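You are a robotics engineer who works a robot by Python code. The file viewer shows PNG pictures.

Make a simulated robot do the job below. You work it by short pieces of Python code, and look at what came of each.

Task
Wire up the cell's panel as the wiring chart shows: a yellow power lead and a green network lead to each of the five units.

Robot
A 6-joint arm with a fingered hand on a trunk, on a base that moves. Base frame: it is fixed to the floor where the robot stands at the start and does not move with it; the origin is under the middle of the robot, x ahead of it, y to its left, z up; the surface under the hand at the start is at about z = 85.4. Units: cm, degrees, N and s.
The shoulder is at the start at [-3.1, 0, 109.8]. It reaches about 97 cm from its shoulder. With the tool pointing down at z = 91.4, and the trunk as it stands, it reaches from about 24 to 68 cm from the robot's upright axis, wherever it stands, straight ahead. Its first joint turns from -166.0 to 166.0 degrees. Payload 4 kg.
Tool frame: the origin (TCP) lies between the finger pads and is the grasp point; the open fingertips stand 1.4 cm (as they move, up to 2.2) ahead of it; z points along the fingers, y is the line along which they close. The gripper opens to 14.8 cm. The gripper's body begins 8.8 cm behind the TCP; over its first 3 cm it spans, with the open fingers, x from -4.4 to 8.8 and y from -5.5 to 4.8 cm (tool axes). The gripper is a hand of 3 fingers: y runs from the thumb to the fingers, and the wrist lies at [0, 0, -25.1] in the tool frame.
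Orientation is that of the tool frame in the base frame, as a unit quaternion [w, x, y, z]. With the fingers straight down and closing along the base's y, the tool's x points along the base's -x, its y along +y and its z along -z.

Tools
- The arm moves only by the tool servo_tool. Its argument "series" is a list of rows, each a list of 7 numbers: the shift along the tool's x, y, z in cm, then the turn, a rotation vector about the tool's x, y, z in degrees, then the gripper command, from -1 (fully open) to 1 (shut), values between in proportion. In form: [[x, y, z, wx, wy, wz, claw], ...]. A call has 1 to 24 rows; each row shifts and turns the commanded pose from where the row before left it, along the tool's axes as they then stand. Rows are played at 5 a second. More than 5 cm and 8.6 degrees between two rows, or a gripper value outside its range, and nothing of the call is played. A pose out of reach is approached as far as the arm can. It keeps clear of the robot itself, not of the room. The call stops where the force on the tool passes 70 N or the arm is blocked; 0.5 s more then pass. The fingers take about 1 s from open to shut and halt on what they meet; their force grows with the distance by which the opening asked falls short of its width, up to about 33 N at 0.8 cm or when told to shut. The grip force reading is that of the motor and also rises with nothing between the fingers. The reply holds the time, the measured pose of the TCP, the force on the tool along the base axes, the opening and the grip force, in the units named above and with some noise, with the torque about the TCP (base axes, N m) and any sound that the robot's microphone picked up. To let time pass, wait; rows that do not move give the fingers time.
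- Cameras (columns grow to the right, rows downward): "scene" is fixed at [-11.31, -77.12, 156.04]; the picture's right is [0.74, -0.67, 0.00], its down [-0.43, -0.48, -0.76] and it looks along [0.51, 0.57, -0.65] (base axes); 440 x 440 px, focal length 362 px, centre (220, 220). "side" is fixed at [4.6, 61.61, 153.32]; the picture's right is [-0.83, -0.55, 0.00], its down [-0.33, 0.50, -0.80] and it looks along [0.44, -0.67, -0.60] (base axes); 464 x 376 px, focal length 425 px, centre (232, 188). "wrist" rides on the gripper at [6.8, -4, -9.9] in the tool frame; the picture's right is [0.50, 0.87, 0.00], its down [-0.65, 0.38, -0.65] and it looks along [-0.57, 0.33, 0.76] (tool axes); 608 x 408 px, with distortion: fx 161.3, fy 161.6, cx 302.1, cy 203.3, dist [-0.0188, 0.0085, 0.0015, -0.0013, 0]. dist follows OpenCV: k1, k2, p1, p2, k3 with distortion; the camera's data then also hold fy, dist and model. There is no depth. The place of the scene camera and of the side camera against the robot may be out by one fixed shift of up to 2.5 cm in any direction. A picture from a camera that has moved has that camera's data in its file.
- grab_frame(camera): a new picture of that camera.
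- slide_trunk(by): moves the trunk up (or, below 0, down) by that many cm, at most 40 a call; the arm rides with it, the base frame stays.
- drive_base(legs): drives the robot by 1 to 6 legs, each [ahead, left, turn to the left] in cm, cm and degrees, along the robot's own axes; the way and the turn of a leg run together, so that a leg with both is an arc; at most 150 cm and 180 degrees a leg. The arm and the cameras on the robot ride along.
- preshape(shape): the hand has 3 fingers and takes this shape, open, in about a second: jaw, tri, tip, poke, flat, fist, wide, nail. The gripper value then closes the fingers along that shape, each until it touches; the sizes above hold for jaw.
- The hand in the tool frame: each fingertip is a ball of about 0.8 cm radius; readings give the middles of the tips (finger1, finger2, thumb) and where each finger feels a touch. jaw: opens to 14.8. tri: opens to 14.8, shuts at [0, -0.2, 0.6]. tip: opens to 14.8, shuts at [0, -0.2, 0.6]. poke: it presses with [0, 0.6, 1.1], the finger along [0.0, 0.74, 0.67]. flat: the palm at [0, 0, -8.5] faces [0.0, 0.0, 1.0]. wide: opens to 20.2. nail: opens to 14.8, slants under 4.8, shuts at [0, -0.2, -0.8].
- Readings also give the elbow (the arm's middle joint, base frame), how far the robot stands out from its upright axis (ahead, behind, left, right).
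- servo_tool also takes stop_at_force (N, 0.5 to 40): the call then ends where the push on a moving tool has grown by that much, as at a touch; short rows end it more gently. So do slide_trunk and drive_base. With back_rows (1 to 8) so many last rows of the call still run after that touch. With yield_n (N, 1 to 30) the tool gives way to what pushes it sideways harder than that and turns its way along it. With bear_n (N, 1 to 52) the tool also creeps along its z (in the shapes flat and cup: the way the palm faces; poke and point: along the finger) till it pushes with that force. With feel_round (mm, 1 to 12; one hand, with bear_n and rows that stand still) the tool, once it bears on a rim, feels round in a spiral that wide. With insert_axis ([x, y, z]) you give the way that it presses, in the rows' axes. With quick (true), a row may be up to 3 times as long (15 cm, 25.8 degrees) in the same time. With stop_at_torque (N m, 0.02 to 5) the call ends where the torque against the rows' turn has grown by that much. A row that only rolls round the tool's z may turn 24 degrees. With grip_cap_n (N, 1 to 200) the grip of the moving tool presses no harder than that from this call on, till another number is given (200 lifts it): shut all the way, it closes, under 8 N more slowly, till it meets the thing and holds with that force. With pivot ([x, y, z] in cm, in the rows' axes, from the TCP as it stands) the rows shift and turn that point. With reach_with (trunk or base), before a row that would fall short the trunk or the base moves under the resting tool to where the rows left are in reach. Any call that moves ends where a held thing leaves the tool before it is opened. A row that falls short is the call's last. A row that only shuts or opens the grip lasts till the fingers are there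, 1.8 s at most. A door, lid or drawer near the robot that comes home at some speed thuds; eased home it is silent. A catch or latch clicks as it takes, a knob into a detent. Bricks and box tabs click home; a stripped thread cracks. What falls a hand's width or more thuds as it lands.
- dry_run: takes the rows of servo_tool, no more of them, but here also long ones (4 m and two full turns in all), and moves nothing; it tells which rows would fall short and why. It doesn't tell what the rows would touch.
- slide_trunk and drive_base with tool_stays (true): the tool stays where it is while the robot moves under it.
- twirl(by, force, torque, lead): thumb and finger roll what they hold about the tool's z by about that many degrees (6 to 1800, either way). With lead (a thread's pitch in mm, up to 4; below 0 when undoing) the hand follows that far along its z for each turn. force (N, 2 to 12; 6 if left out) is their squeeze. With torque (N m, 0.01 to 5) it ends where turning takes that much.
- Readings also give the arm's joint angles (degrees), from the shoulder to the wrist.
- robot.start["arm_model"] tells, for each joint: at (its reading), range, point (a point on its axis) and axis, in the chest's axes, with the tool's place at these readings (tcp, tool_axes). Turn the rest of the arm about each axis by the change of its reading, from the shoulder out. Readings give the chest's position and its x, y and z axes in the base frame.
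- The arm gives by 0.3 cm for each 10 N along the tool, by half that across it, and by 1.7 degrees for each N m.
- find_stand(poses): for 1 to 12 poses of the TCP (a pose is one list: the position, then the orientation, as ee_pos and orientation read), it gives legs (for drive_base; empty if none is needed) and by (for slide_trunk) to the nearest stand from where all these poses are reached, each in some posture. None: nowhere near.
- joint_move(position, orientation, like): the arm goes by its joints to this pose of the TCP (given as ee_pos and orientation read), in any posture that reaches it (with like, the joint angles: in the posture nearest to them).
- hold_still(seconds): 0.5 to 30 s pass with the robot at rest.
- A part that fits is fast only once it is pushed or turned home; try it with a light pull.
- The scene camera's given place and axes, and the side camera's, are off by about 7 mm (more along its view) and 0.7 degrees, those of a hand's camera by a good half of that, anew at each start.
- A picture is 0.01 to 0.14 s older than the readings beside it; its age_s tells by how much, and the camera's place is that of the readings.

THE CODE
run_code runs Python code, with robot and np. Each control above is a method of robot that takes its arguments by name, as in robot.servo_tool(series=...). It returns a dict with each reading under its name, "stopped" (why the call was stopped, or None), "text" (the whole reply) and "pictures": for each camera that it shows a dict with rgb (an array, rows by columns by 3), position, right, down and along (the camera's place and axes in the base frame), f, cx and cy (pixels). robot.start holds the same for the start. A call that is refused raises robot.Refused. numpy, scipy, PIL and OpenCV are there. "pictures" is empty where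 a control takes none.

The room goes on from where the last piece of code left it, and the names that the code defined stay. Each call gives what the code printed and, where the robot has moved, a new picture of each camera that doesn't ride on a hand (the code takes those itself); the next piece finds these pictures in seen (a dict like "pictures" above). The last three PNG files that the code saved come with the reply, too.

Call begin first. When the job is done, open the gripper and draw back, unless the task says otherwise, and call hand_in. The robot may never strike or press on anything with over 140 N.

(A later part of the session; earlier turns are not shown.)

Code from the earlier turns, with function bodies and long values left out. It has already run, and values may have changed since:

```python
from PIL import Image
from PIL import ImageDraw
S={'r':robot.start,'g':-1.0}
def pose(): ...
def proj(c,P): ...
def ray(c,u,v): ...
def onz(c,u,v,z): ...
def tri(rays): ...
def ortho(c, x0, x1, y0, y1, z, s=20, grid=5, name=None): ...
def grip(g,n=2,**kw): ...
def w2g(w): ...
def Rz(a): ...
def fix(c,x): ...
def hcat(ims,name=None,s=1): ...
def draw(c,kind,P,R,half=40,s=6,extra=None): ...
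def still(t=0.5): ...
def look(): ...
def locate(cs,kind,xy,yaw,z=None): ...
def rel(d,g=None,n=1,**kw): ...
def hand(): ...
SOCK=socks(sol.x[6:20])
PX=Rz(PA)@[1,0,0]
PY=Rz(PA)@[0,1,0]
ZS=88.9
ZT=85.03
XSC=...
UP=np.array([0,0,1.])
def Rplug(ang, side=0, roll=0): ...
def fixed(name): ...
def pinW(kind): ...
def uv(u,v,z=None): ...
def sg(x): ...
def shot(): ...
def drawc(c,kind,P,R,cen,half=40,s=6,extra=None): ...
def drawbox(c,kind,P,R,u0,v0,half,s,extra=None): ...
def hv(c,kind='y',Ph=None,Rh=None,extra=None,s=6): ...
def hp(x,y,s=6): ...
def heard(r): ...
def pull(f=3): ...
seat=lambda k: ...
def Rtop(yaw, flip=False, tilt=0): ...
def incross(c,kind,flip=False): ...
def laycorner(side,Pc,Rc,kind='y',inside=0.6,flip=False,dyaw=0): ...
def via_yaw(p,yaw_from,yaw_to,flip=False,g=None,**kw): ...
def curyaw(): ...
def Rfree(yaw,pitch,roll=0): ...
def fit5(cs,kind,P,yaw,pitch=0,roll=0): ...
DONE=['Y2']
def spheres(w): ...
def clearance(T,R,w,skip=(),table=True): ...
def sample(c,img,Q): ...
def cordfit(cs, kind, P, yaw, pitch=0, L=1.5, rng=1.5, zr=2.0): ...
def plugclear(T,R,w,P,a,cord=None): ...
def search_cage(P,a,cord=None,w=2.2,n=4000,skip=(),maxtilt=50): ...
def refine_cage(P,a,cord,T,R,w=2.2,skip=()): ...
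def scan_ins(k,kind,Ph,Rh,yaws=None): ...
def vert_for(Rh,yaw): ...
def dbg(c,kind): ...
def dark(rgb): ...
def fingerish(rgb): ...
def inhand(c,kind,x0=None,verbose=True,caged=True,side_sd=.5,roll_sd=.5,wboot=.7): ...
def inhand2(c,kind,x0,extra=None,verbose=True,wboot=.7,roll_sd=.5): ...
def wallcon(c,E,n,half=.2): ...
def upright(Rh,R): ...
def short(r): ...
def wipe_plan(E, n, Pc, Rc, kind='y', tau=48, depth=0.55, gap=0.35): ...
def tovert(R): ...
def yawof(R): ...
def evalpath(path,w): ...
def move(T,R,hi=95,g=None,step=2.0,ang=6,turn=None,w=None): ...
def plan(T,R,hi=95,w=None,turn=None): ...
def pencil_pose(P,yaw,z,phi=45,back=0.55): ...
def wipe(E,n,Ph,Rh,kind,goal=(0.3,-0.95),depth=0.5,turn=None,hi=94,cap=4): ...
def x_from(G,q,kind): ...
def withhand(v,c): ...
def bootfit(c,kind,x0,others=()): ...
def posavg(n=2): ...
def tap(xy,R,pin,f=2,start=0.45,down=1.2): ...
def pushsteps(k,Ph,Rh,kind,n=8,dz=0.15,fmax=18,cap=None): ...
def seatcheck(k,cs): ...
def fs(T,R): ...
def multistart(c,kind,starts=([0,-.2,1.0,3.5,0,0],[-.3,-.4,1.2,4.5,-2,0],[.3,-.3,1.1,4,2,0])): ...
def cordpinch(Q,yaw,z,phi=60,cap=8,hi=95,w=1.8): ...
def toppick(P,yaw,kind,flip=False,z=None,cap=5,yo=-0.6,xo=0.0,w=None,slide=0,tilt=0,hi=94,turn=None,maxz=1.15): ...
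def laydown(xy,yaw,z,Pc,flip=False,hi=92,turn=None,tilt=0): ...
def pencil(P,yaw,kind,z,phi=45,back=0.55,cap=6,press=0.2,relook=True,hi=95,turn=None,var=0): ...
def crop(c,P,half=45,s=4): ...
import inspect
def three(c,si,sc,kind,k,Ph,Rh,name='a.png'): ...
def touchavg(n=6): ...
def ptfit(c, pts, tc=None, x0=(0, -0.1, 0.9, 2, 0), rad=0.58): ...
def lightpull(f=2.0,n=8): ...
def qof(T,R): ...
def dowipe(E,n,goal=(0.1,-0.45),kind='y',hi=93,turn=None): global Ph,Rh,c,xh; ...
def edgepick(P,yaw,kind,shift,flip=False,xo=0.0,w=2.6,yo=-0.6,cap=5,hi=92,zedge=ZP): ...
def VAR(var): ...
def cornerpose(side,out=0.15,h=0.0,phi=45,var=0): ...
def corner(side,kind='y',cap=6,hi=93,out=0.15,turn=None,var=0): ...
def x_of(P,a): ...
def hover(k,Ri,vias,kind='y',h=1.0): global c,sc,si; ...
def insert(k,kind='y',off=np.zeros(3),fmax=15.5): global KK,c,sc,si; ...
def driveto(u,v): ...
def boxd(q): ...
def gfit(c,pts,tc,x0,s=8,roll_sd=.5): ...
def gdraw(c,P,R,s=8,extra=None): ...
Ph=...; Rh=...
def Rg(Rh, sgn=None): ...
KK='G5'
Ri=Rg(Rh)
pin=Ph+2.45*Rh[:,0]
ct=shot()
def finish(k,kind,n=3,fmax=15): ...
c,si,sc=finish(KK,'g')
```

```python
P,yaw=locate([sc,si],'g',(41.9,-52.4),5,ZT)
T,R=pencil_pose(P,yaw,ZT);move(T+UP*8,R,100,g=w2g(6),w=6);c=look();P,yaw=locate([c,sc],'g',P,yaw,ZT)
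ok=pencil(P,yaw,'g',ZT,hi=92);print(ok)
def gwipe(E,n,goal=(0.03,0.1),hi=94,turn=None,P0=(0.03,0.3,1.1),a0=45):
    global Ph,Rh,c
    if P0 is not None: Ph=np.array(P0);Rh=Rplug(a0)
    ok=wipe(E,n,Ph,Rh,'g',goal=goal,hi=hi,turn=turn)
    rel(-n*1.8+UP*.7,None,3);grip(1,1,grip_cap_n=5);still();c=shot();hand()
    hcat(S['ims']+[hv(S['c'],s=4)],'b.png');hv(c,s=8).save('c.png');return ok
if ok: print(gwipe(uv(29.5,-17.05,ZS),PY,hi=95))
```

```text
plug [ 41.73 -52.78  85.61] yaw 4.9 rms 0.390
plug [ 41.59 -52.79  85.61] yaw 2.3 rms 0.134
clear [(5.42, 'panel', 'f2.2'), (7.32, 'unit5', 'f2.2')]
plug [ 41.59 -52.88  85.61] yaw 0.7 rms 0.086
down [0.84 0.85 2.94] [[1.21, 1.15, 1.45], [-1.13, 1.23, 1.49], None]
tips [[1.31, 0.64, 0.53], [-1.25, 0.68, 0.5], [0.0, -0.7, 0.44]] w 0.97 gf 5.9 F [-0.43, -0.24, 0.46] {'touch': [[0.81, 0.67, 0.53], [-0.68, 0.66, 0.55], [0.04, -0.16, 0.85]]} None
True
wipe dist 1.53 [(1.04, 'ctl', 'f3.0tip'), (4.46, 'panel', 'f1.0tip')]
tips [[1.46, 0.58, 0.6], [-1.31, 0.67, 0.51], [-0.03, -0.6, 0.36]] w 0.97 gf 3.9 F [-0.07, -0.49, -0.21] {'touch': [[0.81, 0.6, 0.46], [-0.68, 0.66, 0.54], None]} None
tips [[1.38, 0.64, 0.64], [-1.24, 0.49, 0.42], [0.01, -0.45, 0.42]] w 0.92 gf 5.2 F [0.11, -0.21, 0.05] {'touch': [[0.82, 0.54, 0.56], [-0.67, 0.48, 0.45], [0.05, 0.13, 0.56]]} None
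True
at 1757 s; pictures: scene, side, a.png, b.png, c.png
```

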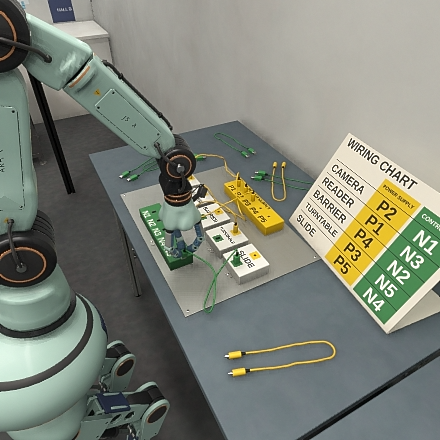

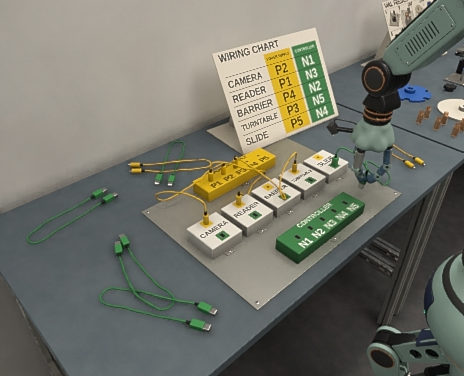

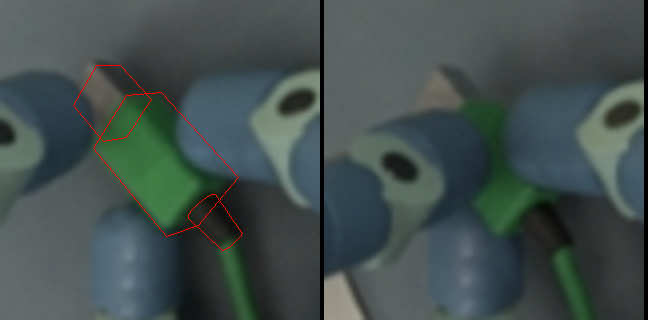

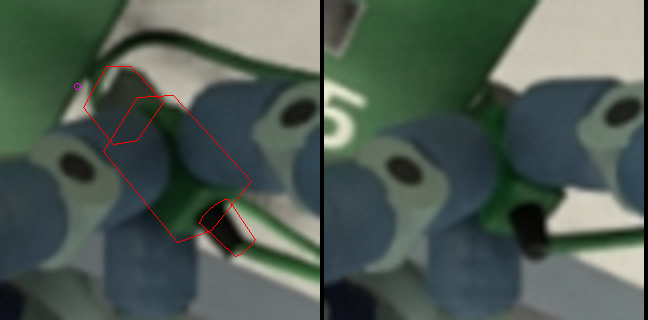

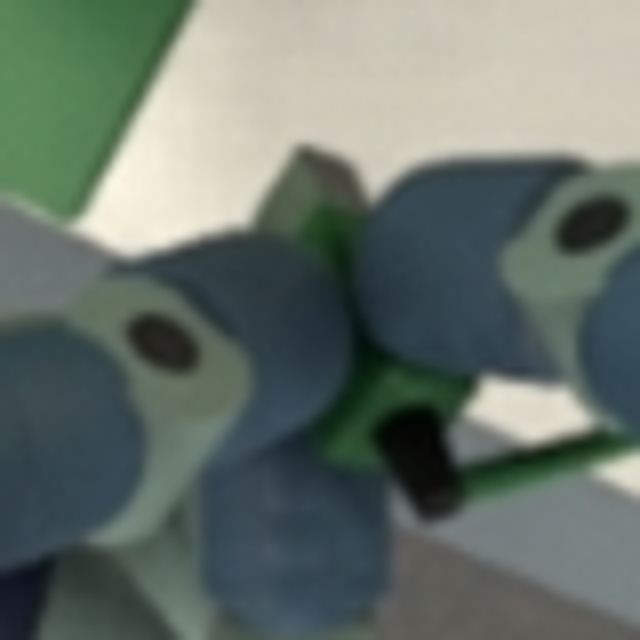

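```python
tc,_=touchavg(3)
Ph,Rh,xh=gfit(c,dict(tFR=(302,146),tBR=(352,160),tFL=(255,223),rTL=(320,466),rTR=(388,369),rBR=(478,377),boot=(438,497)),tc,[0,.4,1.2,2,0,0])
KK='N4';Ri=Rg(Rh);T=SOCK[KK]-Ri@(Ph+2.45*Rh[:,0]);print(clearance(T-UP*1.15,Ri,1.3),qof(T,Ri))
hover(KK,Ri,[pose()[0]+UP*3],'g',h=0.7)
hcat([hv(c,s=8,extra=[SOCK[KK]]),gdraw(c,Ph,Rh)],'a.png');Pw=c['tp']+c['tR']@Ph
hcat([draw(v,'g',Pw,c['tR']@Rh,17,14,extra=[SOCK[KK]]) for v in (si,sc)],'b.png')
```

```text
gfit [ 0.02  0.51  1.26 18.45 -1.09 -4.17] res [-0.76 -0.3   0.78 -0.06  0.22 -0.04  0.29 -0.23  0.12 -1.21  1.98  0.24  0.07  0.23  1.4  -0.44 -1.51 -0.83] tip [-0.03 -0.27  3.58]
[(0.5, 'ctl', 'f3.0tip'), (4.0, 'panel', 'f3.0tip')] (array([-14.,   6.,   0., 130., -26.,  47., 143.]), np.float64(0.0), 17)
tips [[1.38, 0.64, 0.64], [-1.32, 0.49, 0.63], [0.01, -0.45, 0.42]] w 0.81 gf 5.0 F [0.11, -0.24, 0.25] {'touch': [[0.79, 0.54, 0.62], [-0.65, 0.56, 0.61], [0.05, 0.15, 0.67]]} None
sockoff None
at 1768 s; pictures: scene, side, a.png, b.png
```

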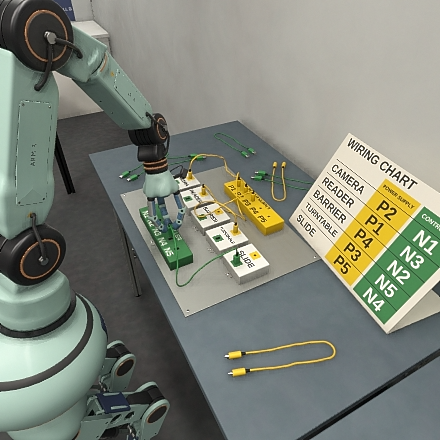

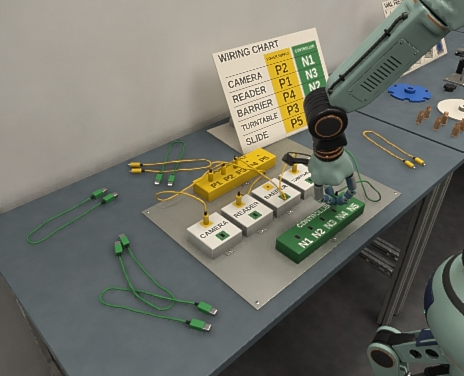

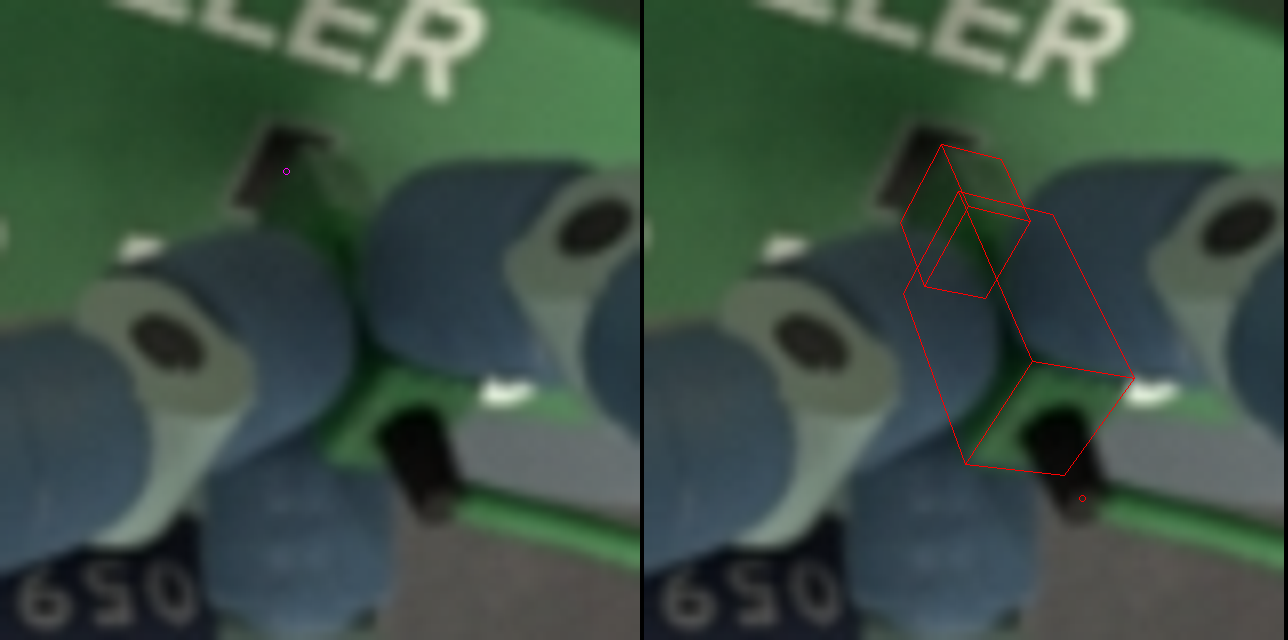

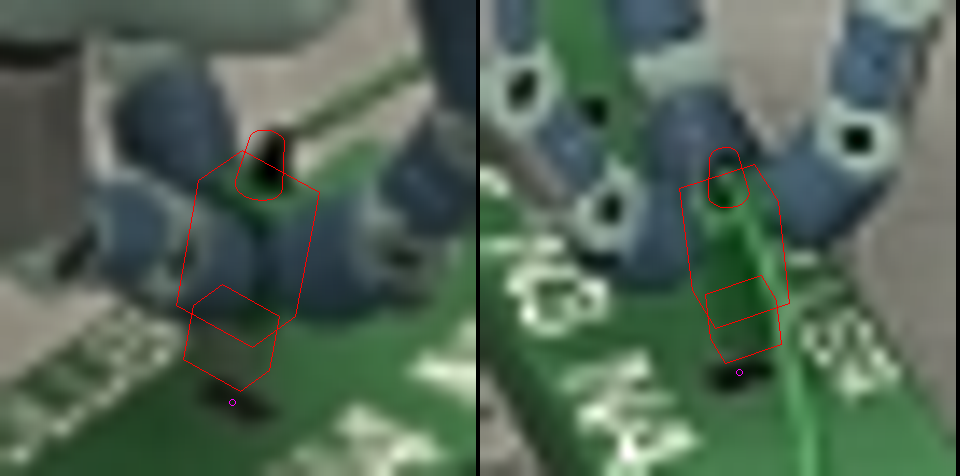

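```python
def ginsert(k,off=np.zeros(3)):
    global c,si,sc,KK
    KK=k;pin=Ph+2.45*Rh[:,0];Ri=Rg(Rh)
    dz=tap((SOCK[k]+off)[:2],Ri,pin,f=2,start=0.5,down=1.2);ct=shot();z0=pose()[0][2]
    h=pushsteps(k,Ph,Rh,'g',n=6,dz=.2,fmax=9,cap=8);deep=z0-pose()[0][2];print('deep %.2f'%deep)
    if not h and deep>0.6:
        F=np.array(S['r']['mean force']);rel(F*[1,1,0]*.025);h=pushsteps(k,Ph,Rh,'g',n=7,dz=.18,fmax=18,cap=12)
    if h and 'snap' in h[0]:
        c,si,sc=finish(k,'g');return True
    c=shot();hand();hcat([gdraw(ct,Ph,Rh,extra=[SOCK[k]]),gdraw(c,Ph,Rh,extra=[SOCK[k]])],'a.png');return False
print(ginsert('N4'))
```

```text
tap at [0. 0.] -> tip off [-0.06  0.06 -0.01] F [-0.04  0.11  0.85] stopped
tip [-0.23 -0.03 -0.02] F [-0.6   0.55  2.93] gf 8.4 tips [ 1.32  0.57  0.43 -1.31  0.46  0.49  0.   -0.38  0.26] []
tip [ 0.06 -0.04 -0.28] F [-1.04  0.77  6.99] gf 7.5 tips [ 1.32  0.57  0.43 -1.33  0.6   0.49  0.   -0.38  0.26] []
tip [ 0.04  0.03 -0.3 ] F [-1.78  1.36 11.69] gf 7.9 tips [ 1.24  0.58  0.46 -1.33  0.6   0.49 -0.05 -0.24  0.24] []
deep 0.29
tips [[1.24, 0.58, 0.46], [-1.33, 0.6, 0.49], [-0.05, -0.24, 0.24]] w 1.0 gf 7.9 F [-1.39, 1.76, 11.69] {'touch': [[0.71, 0.59, 0.51], [-0.87, 0.55, 0.56], [-0.06, 0.21, 0.48]]} None
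False
at 1777 s; pictures: scene, side, a.png
```

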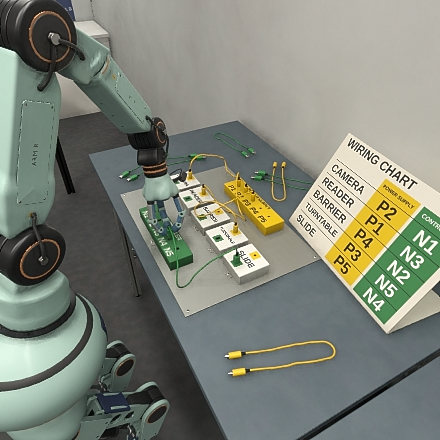

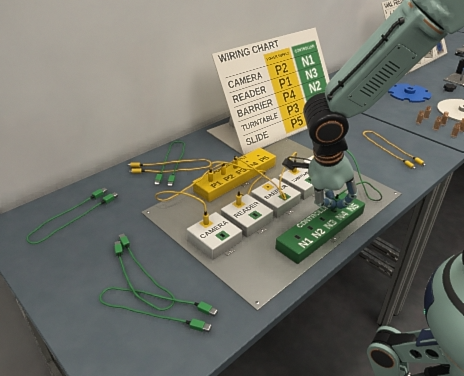

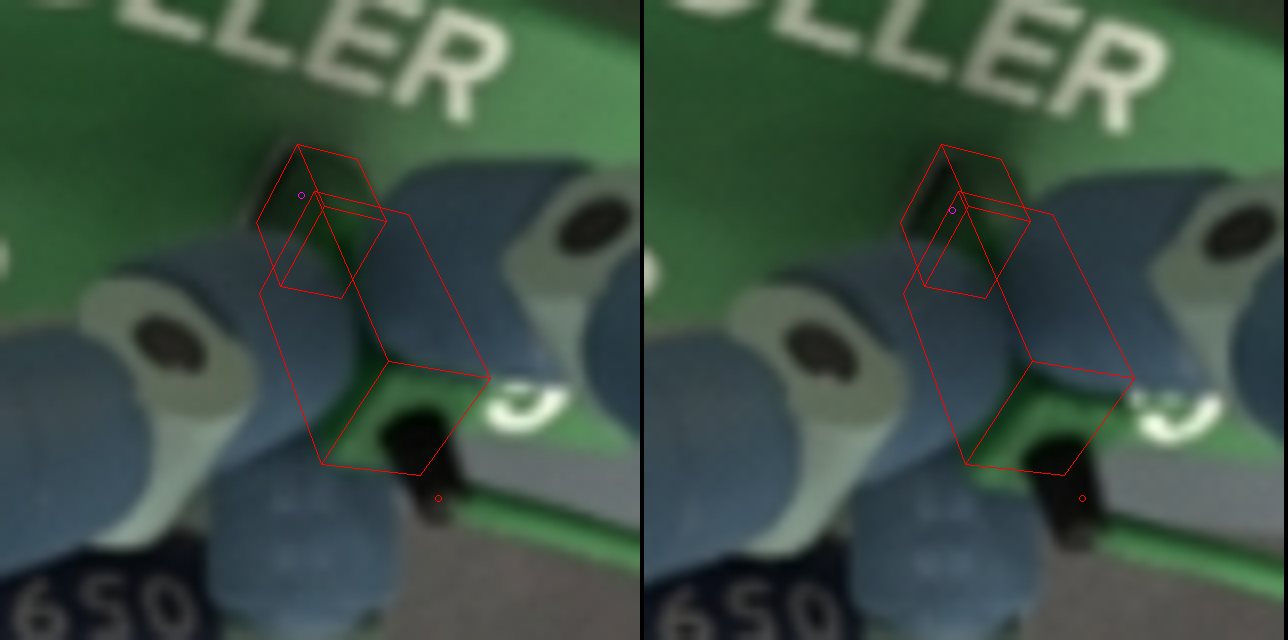

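```python
rel(UP*1.0,None,2);grip(1,1,grip_cap_n=6);still();hand();c0=shot()
dz=tap((SOCK[KK]+PY*.17)[:2],Rg(Rh),Ph+2.45*Rh[:,0],f=2,start=0.5,down=1.2);ct=shot()
hcat([gdraw(c0,Ph,Rh,extra=[SOCK[KK]]),hv(ct,s=8,extra=[SOCK[KK]])],'a.png')
```

```text
tips [[1.36, 0.54, 0.55], [-1.3, 0.54, 0.55], [0.06, -0.5, 0.46]] w 0.89 gf 5.6 F [-0.3, -0.22, -0.3] {'touch': [[0.73, 0.58, 0.52], [-0.67, 0.6, 0.5], [0.02, 0.21, 0.6]]} None
tap at [0.   0.17] -> tip off [ 0.07  0.08 -0.07] F [0.13 0.2  0.37] stopped
at 1785 s; pictures: scene, side, a.png
```

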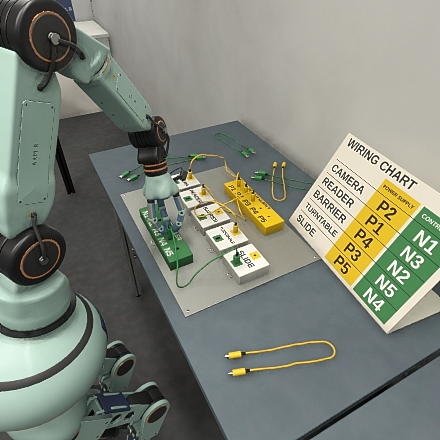

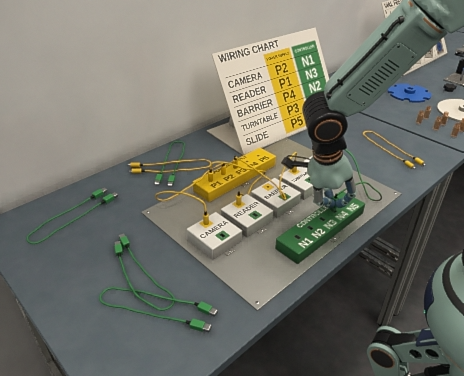

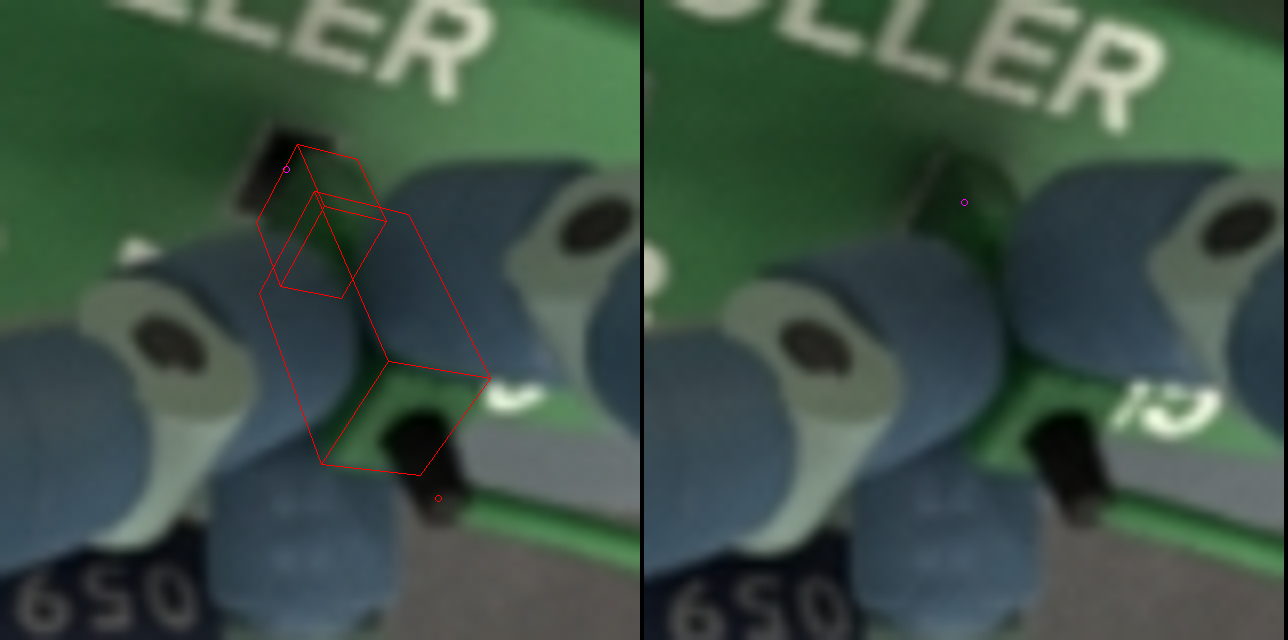

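```python
def gpush(k):
    global c,si,sc
    z0=posavg(2)[2];ct=shot()
    h=pushsteps(k,Ph,Rh,'g',n=6,dz=.2,fmax=8,cap=8);deep=z0-pose()[0][2];print('deep %.2f'%deep)
    if not h and deep>0.55:
        F=np.array(S['r']['mean force']);rel(F*[1,1,0]*.025);h=pushsteps(k,Ph,Rh,'g',n=7,dz=.18,fmax=18,cap=12)
    if h and 'snap' in h[0]:
        c,si,sc=finish(k,'g');return True
    c=shot();hand();hcat([hv(ct,s=8,extra=[SOCK[k]]),hv(c,s=8,extra=[SOCK[k]])],'a.png');return False
print(gpush('N4'))
```

```text
tip [ 0.09  0.2  -0.2 ] F [-0.29  0.63  3.61] gf 7.5 tips [ 1.37  0.57  0.5  -1.32  0.58  0.44  0.05 -0.24  0.27] []
tip [ 0.1   0.25 -0.11] F [-1.56  1.14  7.89] gf 8.3 tips [ 1.37  0.57  0.5  -1.32  0.58  0.44  0.05 -0.24  0.27] []
tip [ 0.05  0.24 -0.33] F [-1.47  1.77 10.87] gf 8.3 tips [ 1.31  0.69  0.48 -1.32  0.58  0.44  0.05 -0.24  0.27] []
deep 0.26
tips [[1.31, 0.69, 0.48], [-1.32, 0.58, 0.44], [0.05, -0.24, 0.27]] w 1.02 gf 8.3 F [-0.99, 2.08, 10.87] {'touch': [[0.76, 0.71, 0.51], [-0.77, 0.61, 0.51], [-0.02, 0.28, 0.54]]} None
False
at 1789 s; pictures: scene, side, a.png
```

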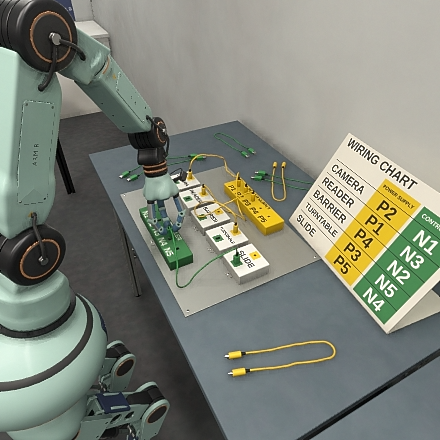

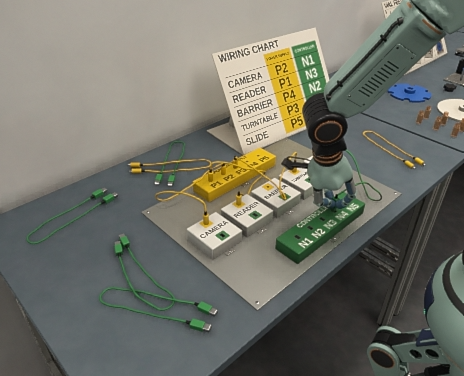

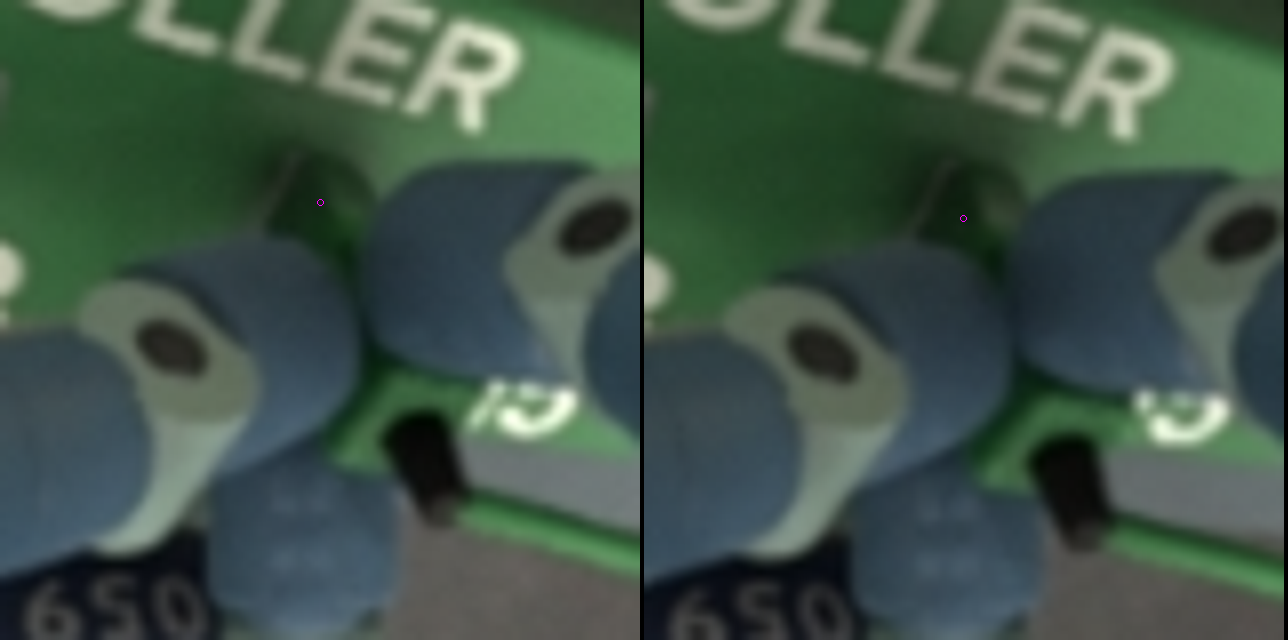

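```python
rel(UP*.55,None,2);grip(1,1,grip_cap_n=6);still();hand()
def avgshot(n=4,name='wrist'):
    cs_=[(shot() if name=='wrist' else fixed(name)) for i in range(n)];c=dict(cs_[-1]);c['rgb']=np.mean([v['rgb'] for v in cs_],0).round().astype(np.uint8)
    if name=='wrist':
        c['position']=np.mean([v['position'] for v in cs_],0);c['tp']=np.mean([v['tp'] for v in cs_],0)
    return c
def zoom(c,P,half=18,s=18,gain=2.0,polys=()):
    u,v=proj(c,P)[0];u0,v0=int(u)-half,int(v)-half
    im=np.clip(c['rgb'].astype(float)*gain,0,255).astype(np.uint8)
    I=Image.fromarray(im).crop((u0,v0,u0+2*half,v0+2*half)).resize((2*half*s,2*half*s),Image.BICUBIC);d=ImageDraw.Draw(I)
    for Q,col in polys:
        U=(proj(c,np.array(Q))-[u0,v0]+.5)*s;d.line([tuple(x) for x in np.vstack([U,U[:1]])],fill=col)
    return I
slot=lambda k:[SOCK[k]+a*.625*PX+b*.45*PY for a,b in ((1,1),(1,-1),(-1,-1),(-1,1))]
def foot(c):
    Pw=c['tp']+c['tR']@Ph;Rw=c['tR']@Rh;return [Pw+Rw@[2.45,a*.575,b*.4] for a,b in ((1,1),(1,-1),(-1,-1),(-1,1))]
c=avgshot();si=avgshot(3,'side');sc=avgshot(3,'scene')
pl=[(slot(KK),(255,0,255)),(foot(c),(255,0,0))]
hcat([zoom(c,SOCK[KK],15,18,2.6),zoom(c,SOCK[KK],15,18,2.6,pl),zoom(si,SOCK[KK]+UP*.5,11,18,1.8,pl),zoom(sc,SOCK[KK]+UP*.5,11,18,1.6,pl)],'a.png')
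print(np.mean(foot(c),0)-SOCK[KK])
```

```text
tips [[1.4, 0.59, 0.6], [-1.23, 0.63, 0.52], [0.04, -0.47, 0.33]] w 0.93 gf 5.9 F [0.24, 0.41, 0.41] {'touch': [[0.81, 0.52, 0.48], [-0.66, 0.56, 0.46], [0.0, 0.24, 0.57]]} None
[ 0.14  0.08 -0.1 ]
at 1791 s; pictures: scene, side, a.png
```

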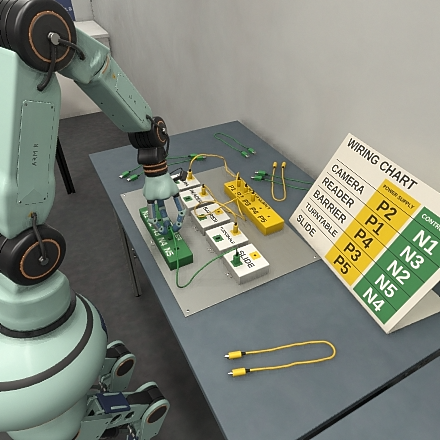

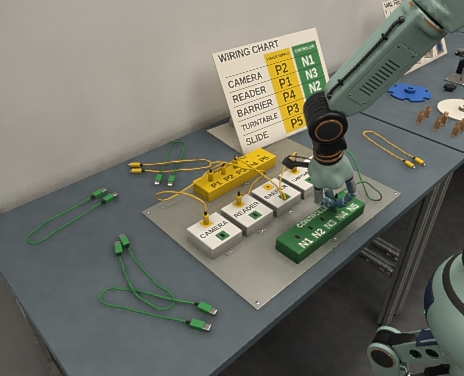

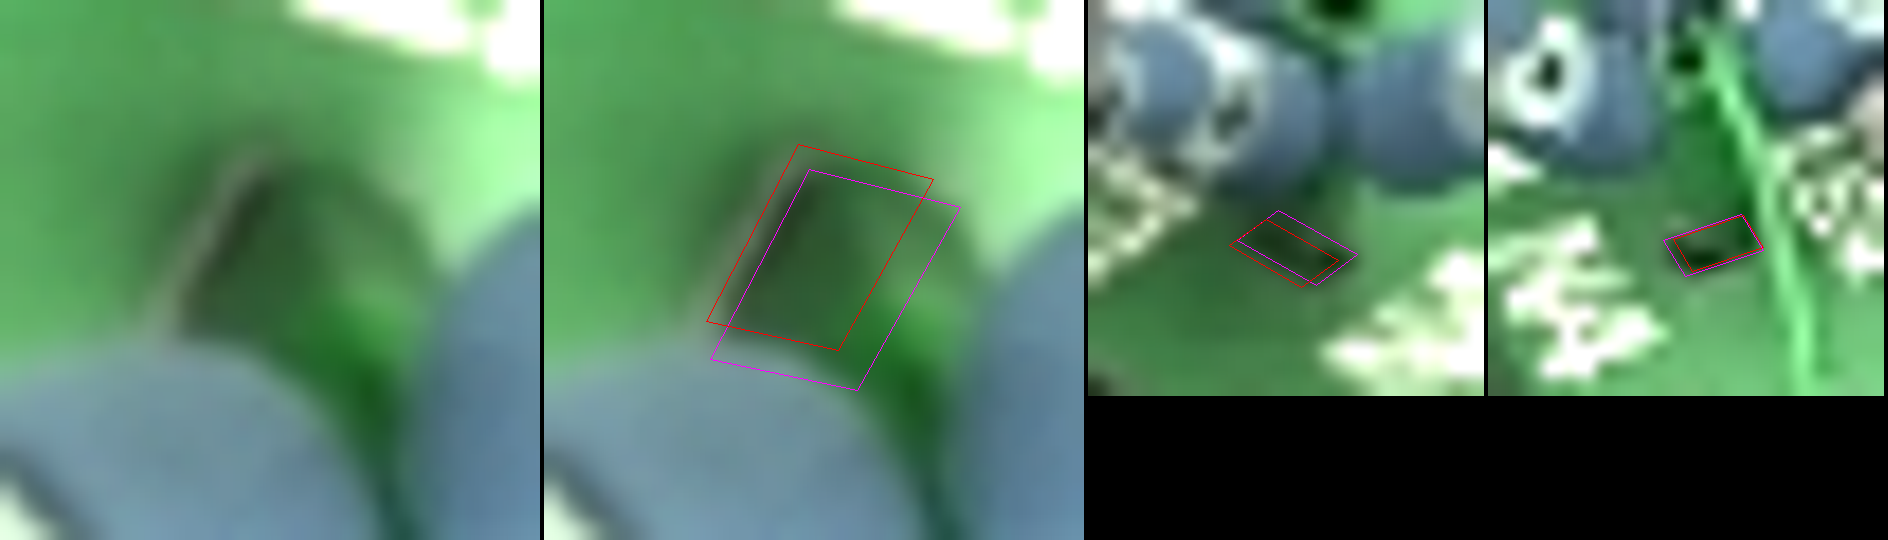

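```python
rel(UP*.5);dz=tap((SOCK[KK]+PY*.29-PX*.04)[:2],Rg(Rh),Ph+2.45*Rh[:,0],f=2,start=0.4,down=1.2);c=avgshot()
pl=[(slot(KK),(255,0,255)),(foot(c),(255,0,0))]
hcat([zoom(c,SOCK[KK],15,18,2.6),zoom(c,SOCK[KK],15,18,2.6,pl)],'b.png')
print(gpush('N4'))
```

```text
tap at [-0.04  0.29] -> tip off [-0.02  0.13 -0.14] F [ 0.09 -0.31  0.49] stopped
tip [-0.03  0.36 -0.32] F [-0.23 -0.35  1.28] gf 7.6 tips [ 1.45  0.73  0.61 -1.13  0.61  0.52 -0.05 -0.29  0.31] []
tip [-0.14  0.28 -0.48] F [-0.08 -0.18  3.52] gf 8.7 tips [ 1.5   0.58  0.59 -1.16  0.67  0.51 -0.05 -0.29  0.31] []
tip [ 0.02  0.48 -0.55] F [ 0.7  -0.35  6.88] gf 8.0 tips [ 1.5   0.58  0.59 -1.16  0.67  0.51 -0.05 -0.29  0.31] []
tip [ 0.12  0.24 -0.73] F [-0.1  -0.02  3.98] gf 8.0 tips [ 1.28  0.61  0.51 -1.16  0.67  0.51 -0.05 -0.29  0.31] []
tip [-0.01  0.35 -0.91] F [-0.35 -0.18  8.03] gf 7.9 tips [ 1.28  0.61  0.51 -1.16  0.67  0.51 -0.05 -0.29  0.31] []
deep 0.77
tip [ 0.04  0.36 -0.93] F [-0.23 -0.09  8.96] gf 11.8 tips [ 1.28  0.61  0.51 -1.16  0.67  0.51 -0.05 -0.29  0.31] []
tip [-0.04  0.47 -1.05] F [-0.3  -0.24 12.01] gf 12.0 tips [ 1.28  0.61  0.51 -1.16  0.67  0.51 -0.02 -0.23  0.23] []
tip [ 0.12  0.32 -1.14] F [ 0.02 -0.96 13.31] gf 12.5 tips [ 1.35  0.67  0.45 -1.16  0.67  0.51 -0.02 -0.23  0.23] []
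tip [-0.04  0.38 -1.25] F [-0.34 -1.35 16.22] gf 11.9 tips [ 1.35  0.67  0.45 -1.19  0.66  0.47 -0.02 -0.23  0.23] []
tip [-0.02  0.4  -1.68] F [-1.21 -1.42 12.72] gf 11.9 tips [ 1.35  0.58  0.43 -1.2   0.74  0.51 -0.02 -0.23  0.23] ['heard: snap']
tip [-0.06  0.44 -1.63] F [-2.86 -1.   16.11] gf 12.3 tips [ 1.35  0.58  0.43 -1.33  0.74  0.55 -0.02 -0.23  0.23] []
pull F [-2.23, -1.44, -3.48] after 4 steps
True
at 1820 s; pictures: scene, side, b.png, a.png
```

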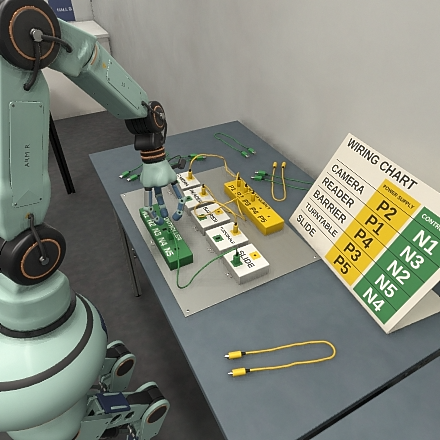

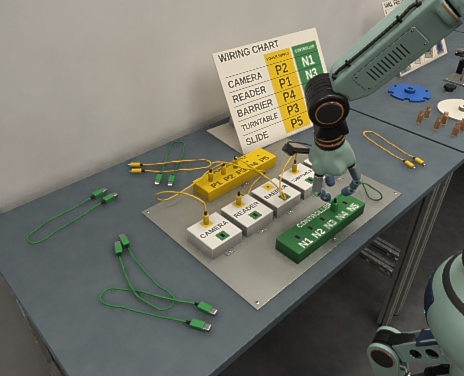

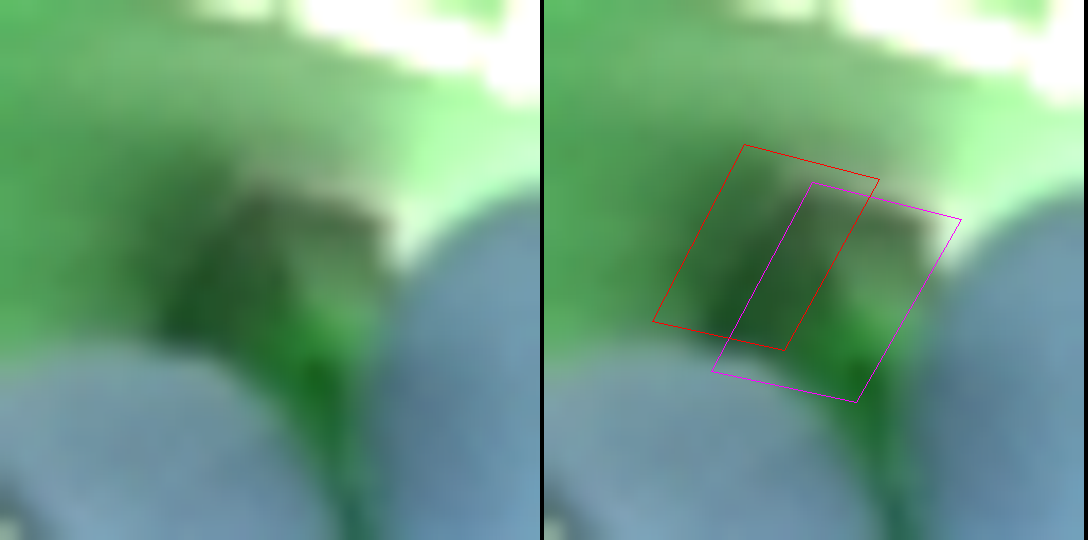

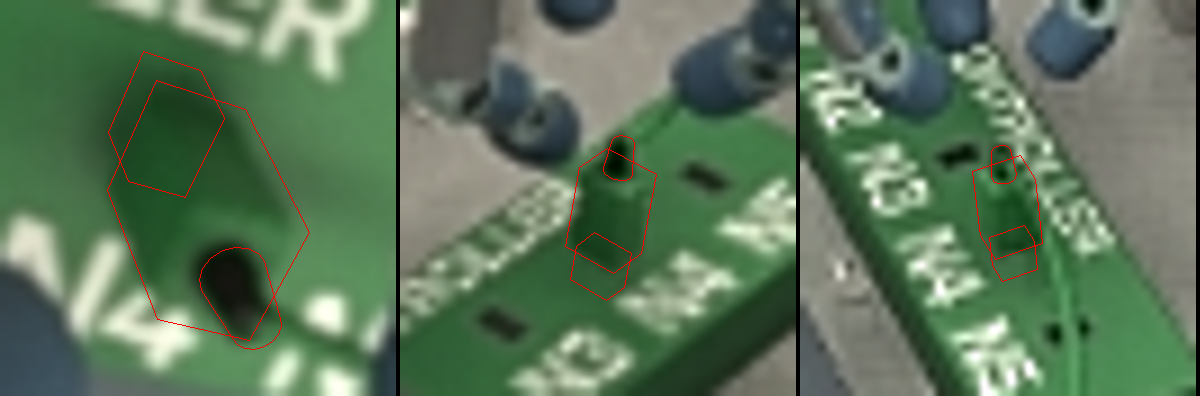

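```python
rel(UP*6,None,3);sc=fixed('scene');si=fixed('side');b=S['r']['robot x, y, heading'];B=np.array([b[0],b[1],0])
def ring(c,z,rad):
    a=np.linspace(0,2*np.pi,60);return proj(c,B+np.c_[rad*np.cos(a),rad*np.sin(a),np.full(60,z)])
ims=[]
for v in (sc,si):
    I=Image.fromarray(v['rgb']).resize((v['rgb'].shape[1]*2,v['rgb'].shape[0]*2),Image.BICUBIC);d=ImageDraw.Draw(I)
    for z,rad,col in ((85,12,'red'),(75,15,'yellow'),(65,15,'cyan')): d.line([tuple(x*2+1) for x in ring(v,z,rad)],fill=col)
    d.line([tuple(x*2+1) for x in proj(v,np.array([uv(22.5,t,ZT) for t in np.linspace(-50,20,30)]))],fill='magenta');ims.append(I)
hcat(ims,'a.png');print(S['r']['stands out'],S['r']['chest position'],S['r']['trunk travel left (down, up)'])
```

```text
[41.7, 30.1, 35.4, 26.0] [-9.48, -16.28, 108.17] [-22.9, 8.8]
at 1821 s; pictures: scene, side, a.png
```

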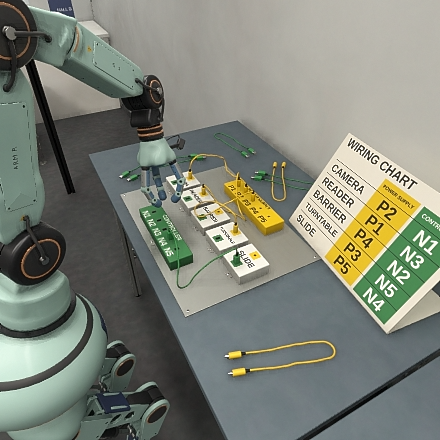

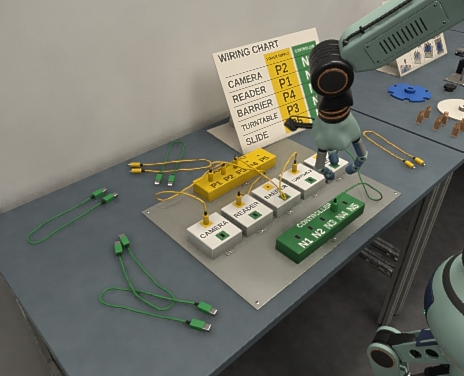

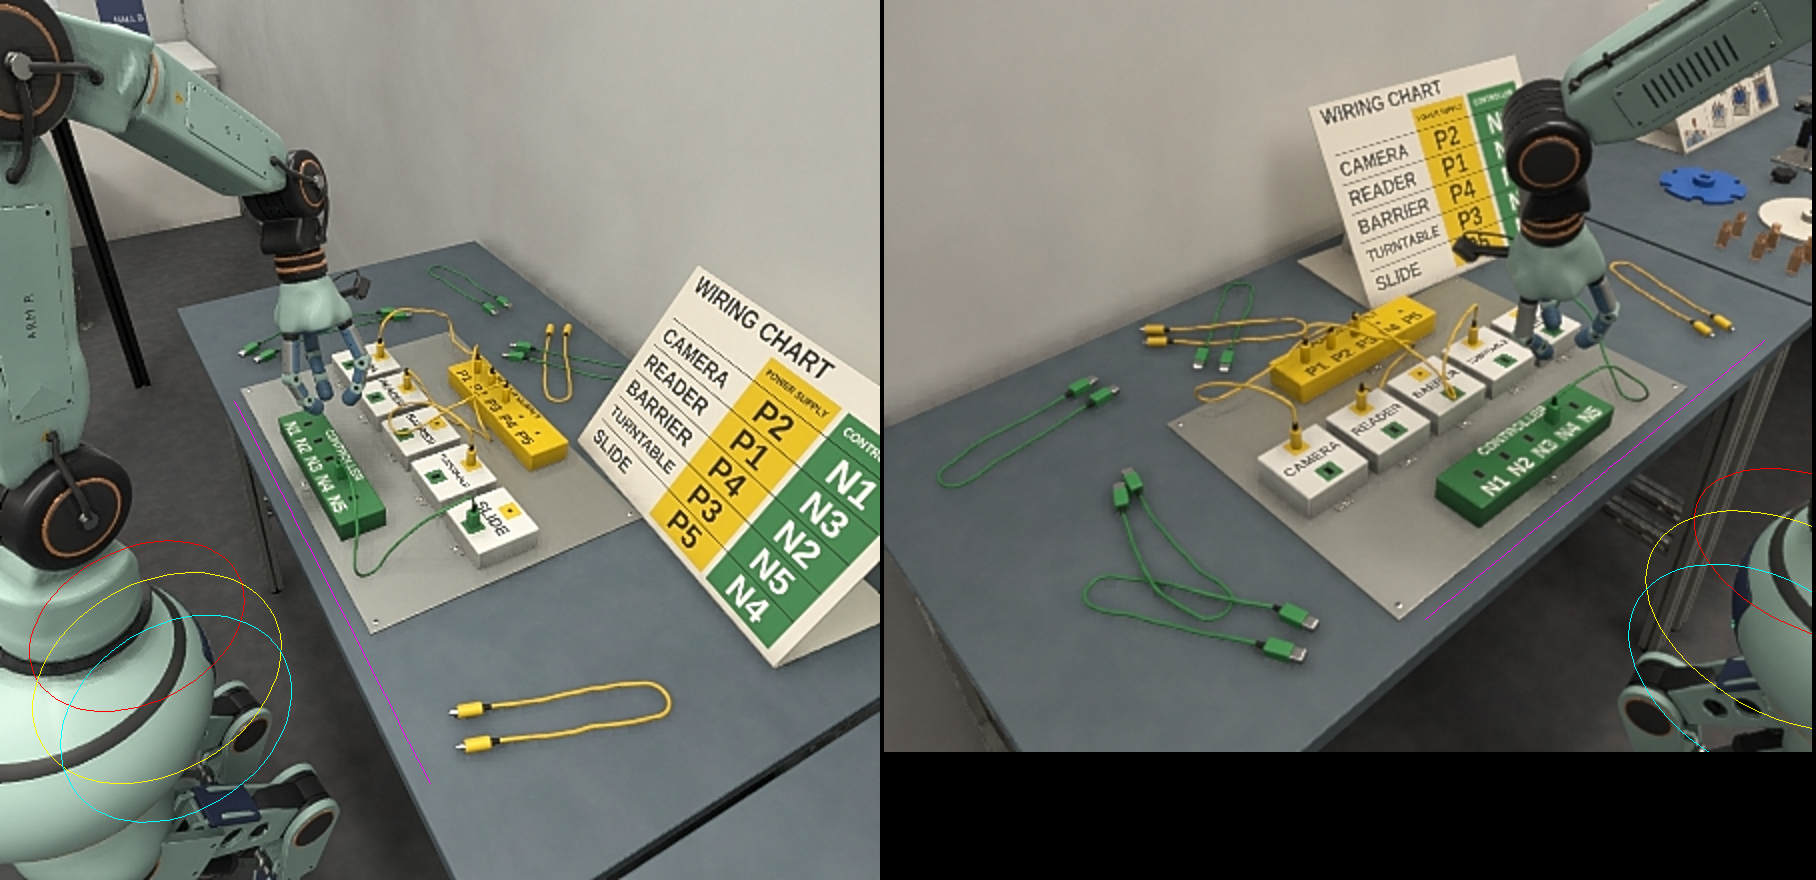

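```python
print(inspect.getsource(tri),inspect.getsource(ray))
for nm,a,b_ in (('belly',(105,325),(427,298)),('left knee axle',(128,368),(386,358))):
    ra,rb=ray(sc,*a),ray(si,*b_)
    try: Q=tri([(sc['position'],ra),(si['position'],rb)])
    except Exception as e: Q=tri([ra,rb])
    print(nm,Q)
E=[onz(sc,*p,ZT) for p in ((227,440),(160,290),(110,192))];print([(round(e@PX,1),round(e@PY,1)) for e in E],B)
```

```text
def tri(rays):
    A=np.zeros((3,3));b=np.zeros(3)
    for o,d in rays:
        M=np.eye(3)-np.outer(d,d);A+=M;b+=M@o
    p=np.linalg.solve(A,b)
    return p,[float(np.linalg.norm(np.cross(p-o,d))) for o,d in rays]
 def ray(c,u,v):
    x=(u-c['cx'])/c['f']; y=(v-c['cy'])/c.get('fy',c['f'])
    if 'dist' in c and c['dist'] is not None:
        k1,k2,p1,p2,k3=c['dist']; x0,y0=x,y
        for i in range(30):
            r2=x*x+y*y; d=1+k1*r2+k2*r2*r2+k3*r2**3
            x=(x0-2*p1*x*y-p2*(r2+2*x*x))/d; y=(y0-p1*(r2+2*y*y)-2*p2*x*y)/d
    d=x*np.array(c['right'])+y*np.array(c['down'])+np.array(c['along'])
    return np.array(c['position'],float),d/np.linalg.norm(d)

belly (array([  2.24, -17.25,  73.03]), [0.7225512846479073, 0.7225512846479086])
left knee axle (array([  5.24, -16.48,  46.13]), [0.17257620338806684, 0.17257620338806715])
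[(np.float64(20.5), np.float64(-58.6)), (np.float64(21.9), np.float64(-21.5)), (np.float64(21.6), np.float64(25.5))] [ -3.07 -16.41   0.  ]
at 1821 s; pictures: none, as the robot has not moved
```

```python
move([45,-15,108],Rtop(60),hi=106,g=w2g(8),w=8)
driveto(1.0,8);driveto(7,8);print(S['r']['time']);driveto(10.5,8);print(S['r']['time'])
for y in (33,213): print(y,qof(np.array([83.3,-8.8,86.5]),Rtop(y)),qof(np.array([83.3,-8.8,91]),Rtop(y)),clearance([83.3,-8.8,86.5],Rtop(y),2.4))
sc=fixed('scene');si=fixed('side')
```

```text
base [2.78, 8.13, 0.3] uv 0.6857782223793659 8.564753833573398 None
base [9.0, 6.4, -0.3] uv 7.14036409450964 8.424678070872355 None
1829.6
base [11.67, 4.71, -0.1] uv 10.145062548739597 7.446523073365261 None
1830.8
33 (array([10., 72.,  0., 12.,  2., 81., 47.]), np.float64(2.42), 10) (array([10., 68.,  0., 12.,  2., 84., 47.]), np.float64(2.65), 10) [(0.75, 'table', 'f1.0'), (14.25, 'panel', 'f3.2')]
213 (array([  10.,   72.,    0.,   12.,    2.,   81., -133.]), np.float64(2.43), 10) (array([  10.,   68.,    0.,   12.,    2.,   84., -133.]), np.float64(2.66), 10) [(0.75, 'table', 'f1.0'), (13.14, 'panel', 'f1.2')]
at 1831 s; pictures: scene, side
```

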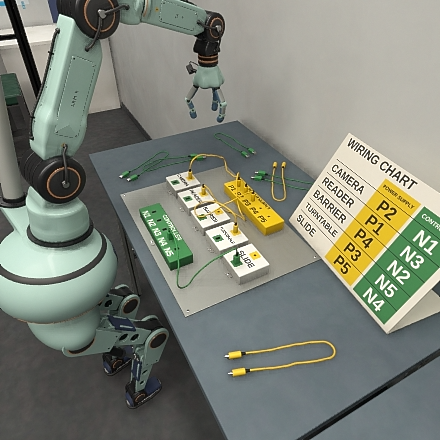

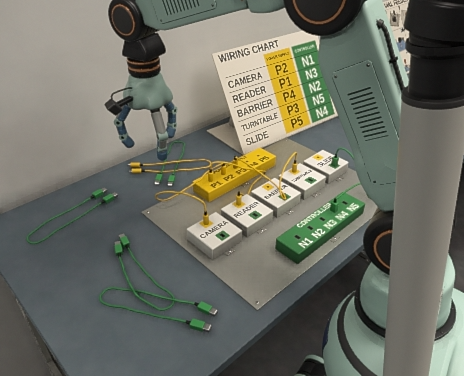

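```python
driveto(13.0,9)
print(qof(np.array([83.3,-8.8,86.5]),Rtop(33)),qof(np.array([83.3,-8.8,90]),Rtop(33)))
move([80,-8,94],Rtop(33),hi=100,g=w2g(8),w=8);c=look();si=fixed('side');sc=fixed('scene')
P,yaw=locate([c],'y',(83.3,-8.8),33,ZT);P2,yaw2=locate([c],'y',(80.8,-6.7),36,ZT)
hcat([draw(c,'y',P,Rz(yaw),60,4),ortho(c,62,90,-30,2,ZT+.3,17)],'a.png')
```

```text
base [15.04, 5.4, 0.1] uv 13.240219129916126 8.94752465164545 None
(array([11., 72.,  0., 12.,  2., 85., 46.]), np.float64(0.6), 10) (array([12., 69.,  0., 12.,  2., 88., 46.]), np.float64(0.77), 10)
plug [82.93 -8.88 85.63] yaw 31.6 rms 0.210
plug [80.44 -6.83 85.63] yaw 35.8 rms 0.194
at 1836 s; pictures: scene, side, a.png
```

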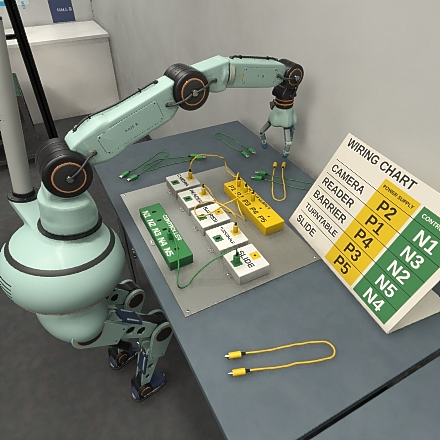

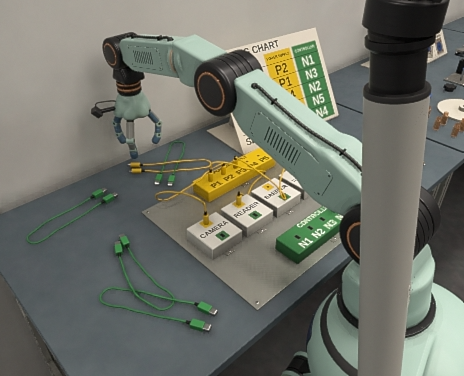

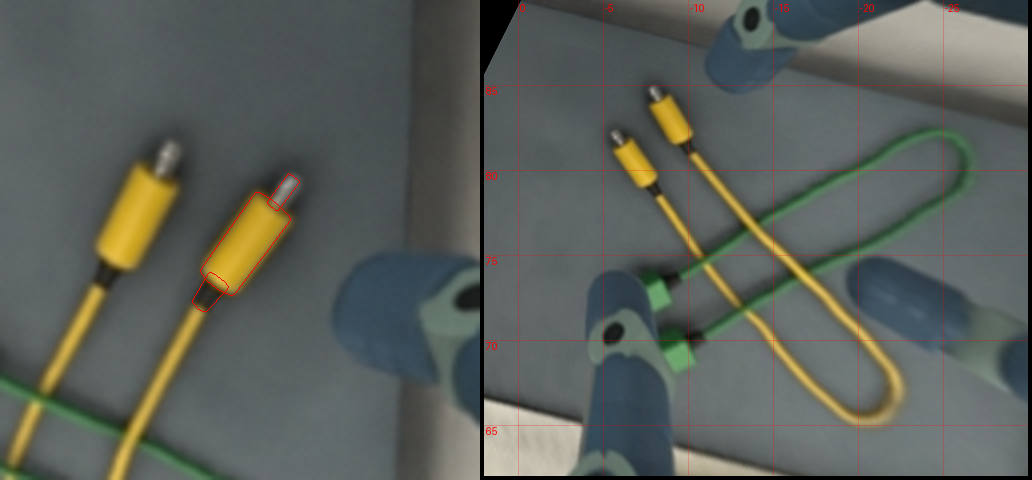

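```python
s0=fix(robot.start['pictures']['scene'],XSC)
I=Image.fromarray(s0['rgb']).crop((60,60,260,200)).resize((1200,840),Image.BICUBIC);d=ImageDraw.Draw(I)
for u,col in ((87,'red'),(92,'yellow'),(97,'cyan')):
    U=(proj(s0,np.array([uv(u,t,0) for t in np.linspace(60,260,30)]))-[60,60]+.5)*6;d.line([tuple(x) for x in U],fill=col)
I.save('a.png')
```

```text
at 1836 s; pictures: a.png
```

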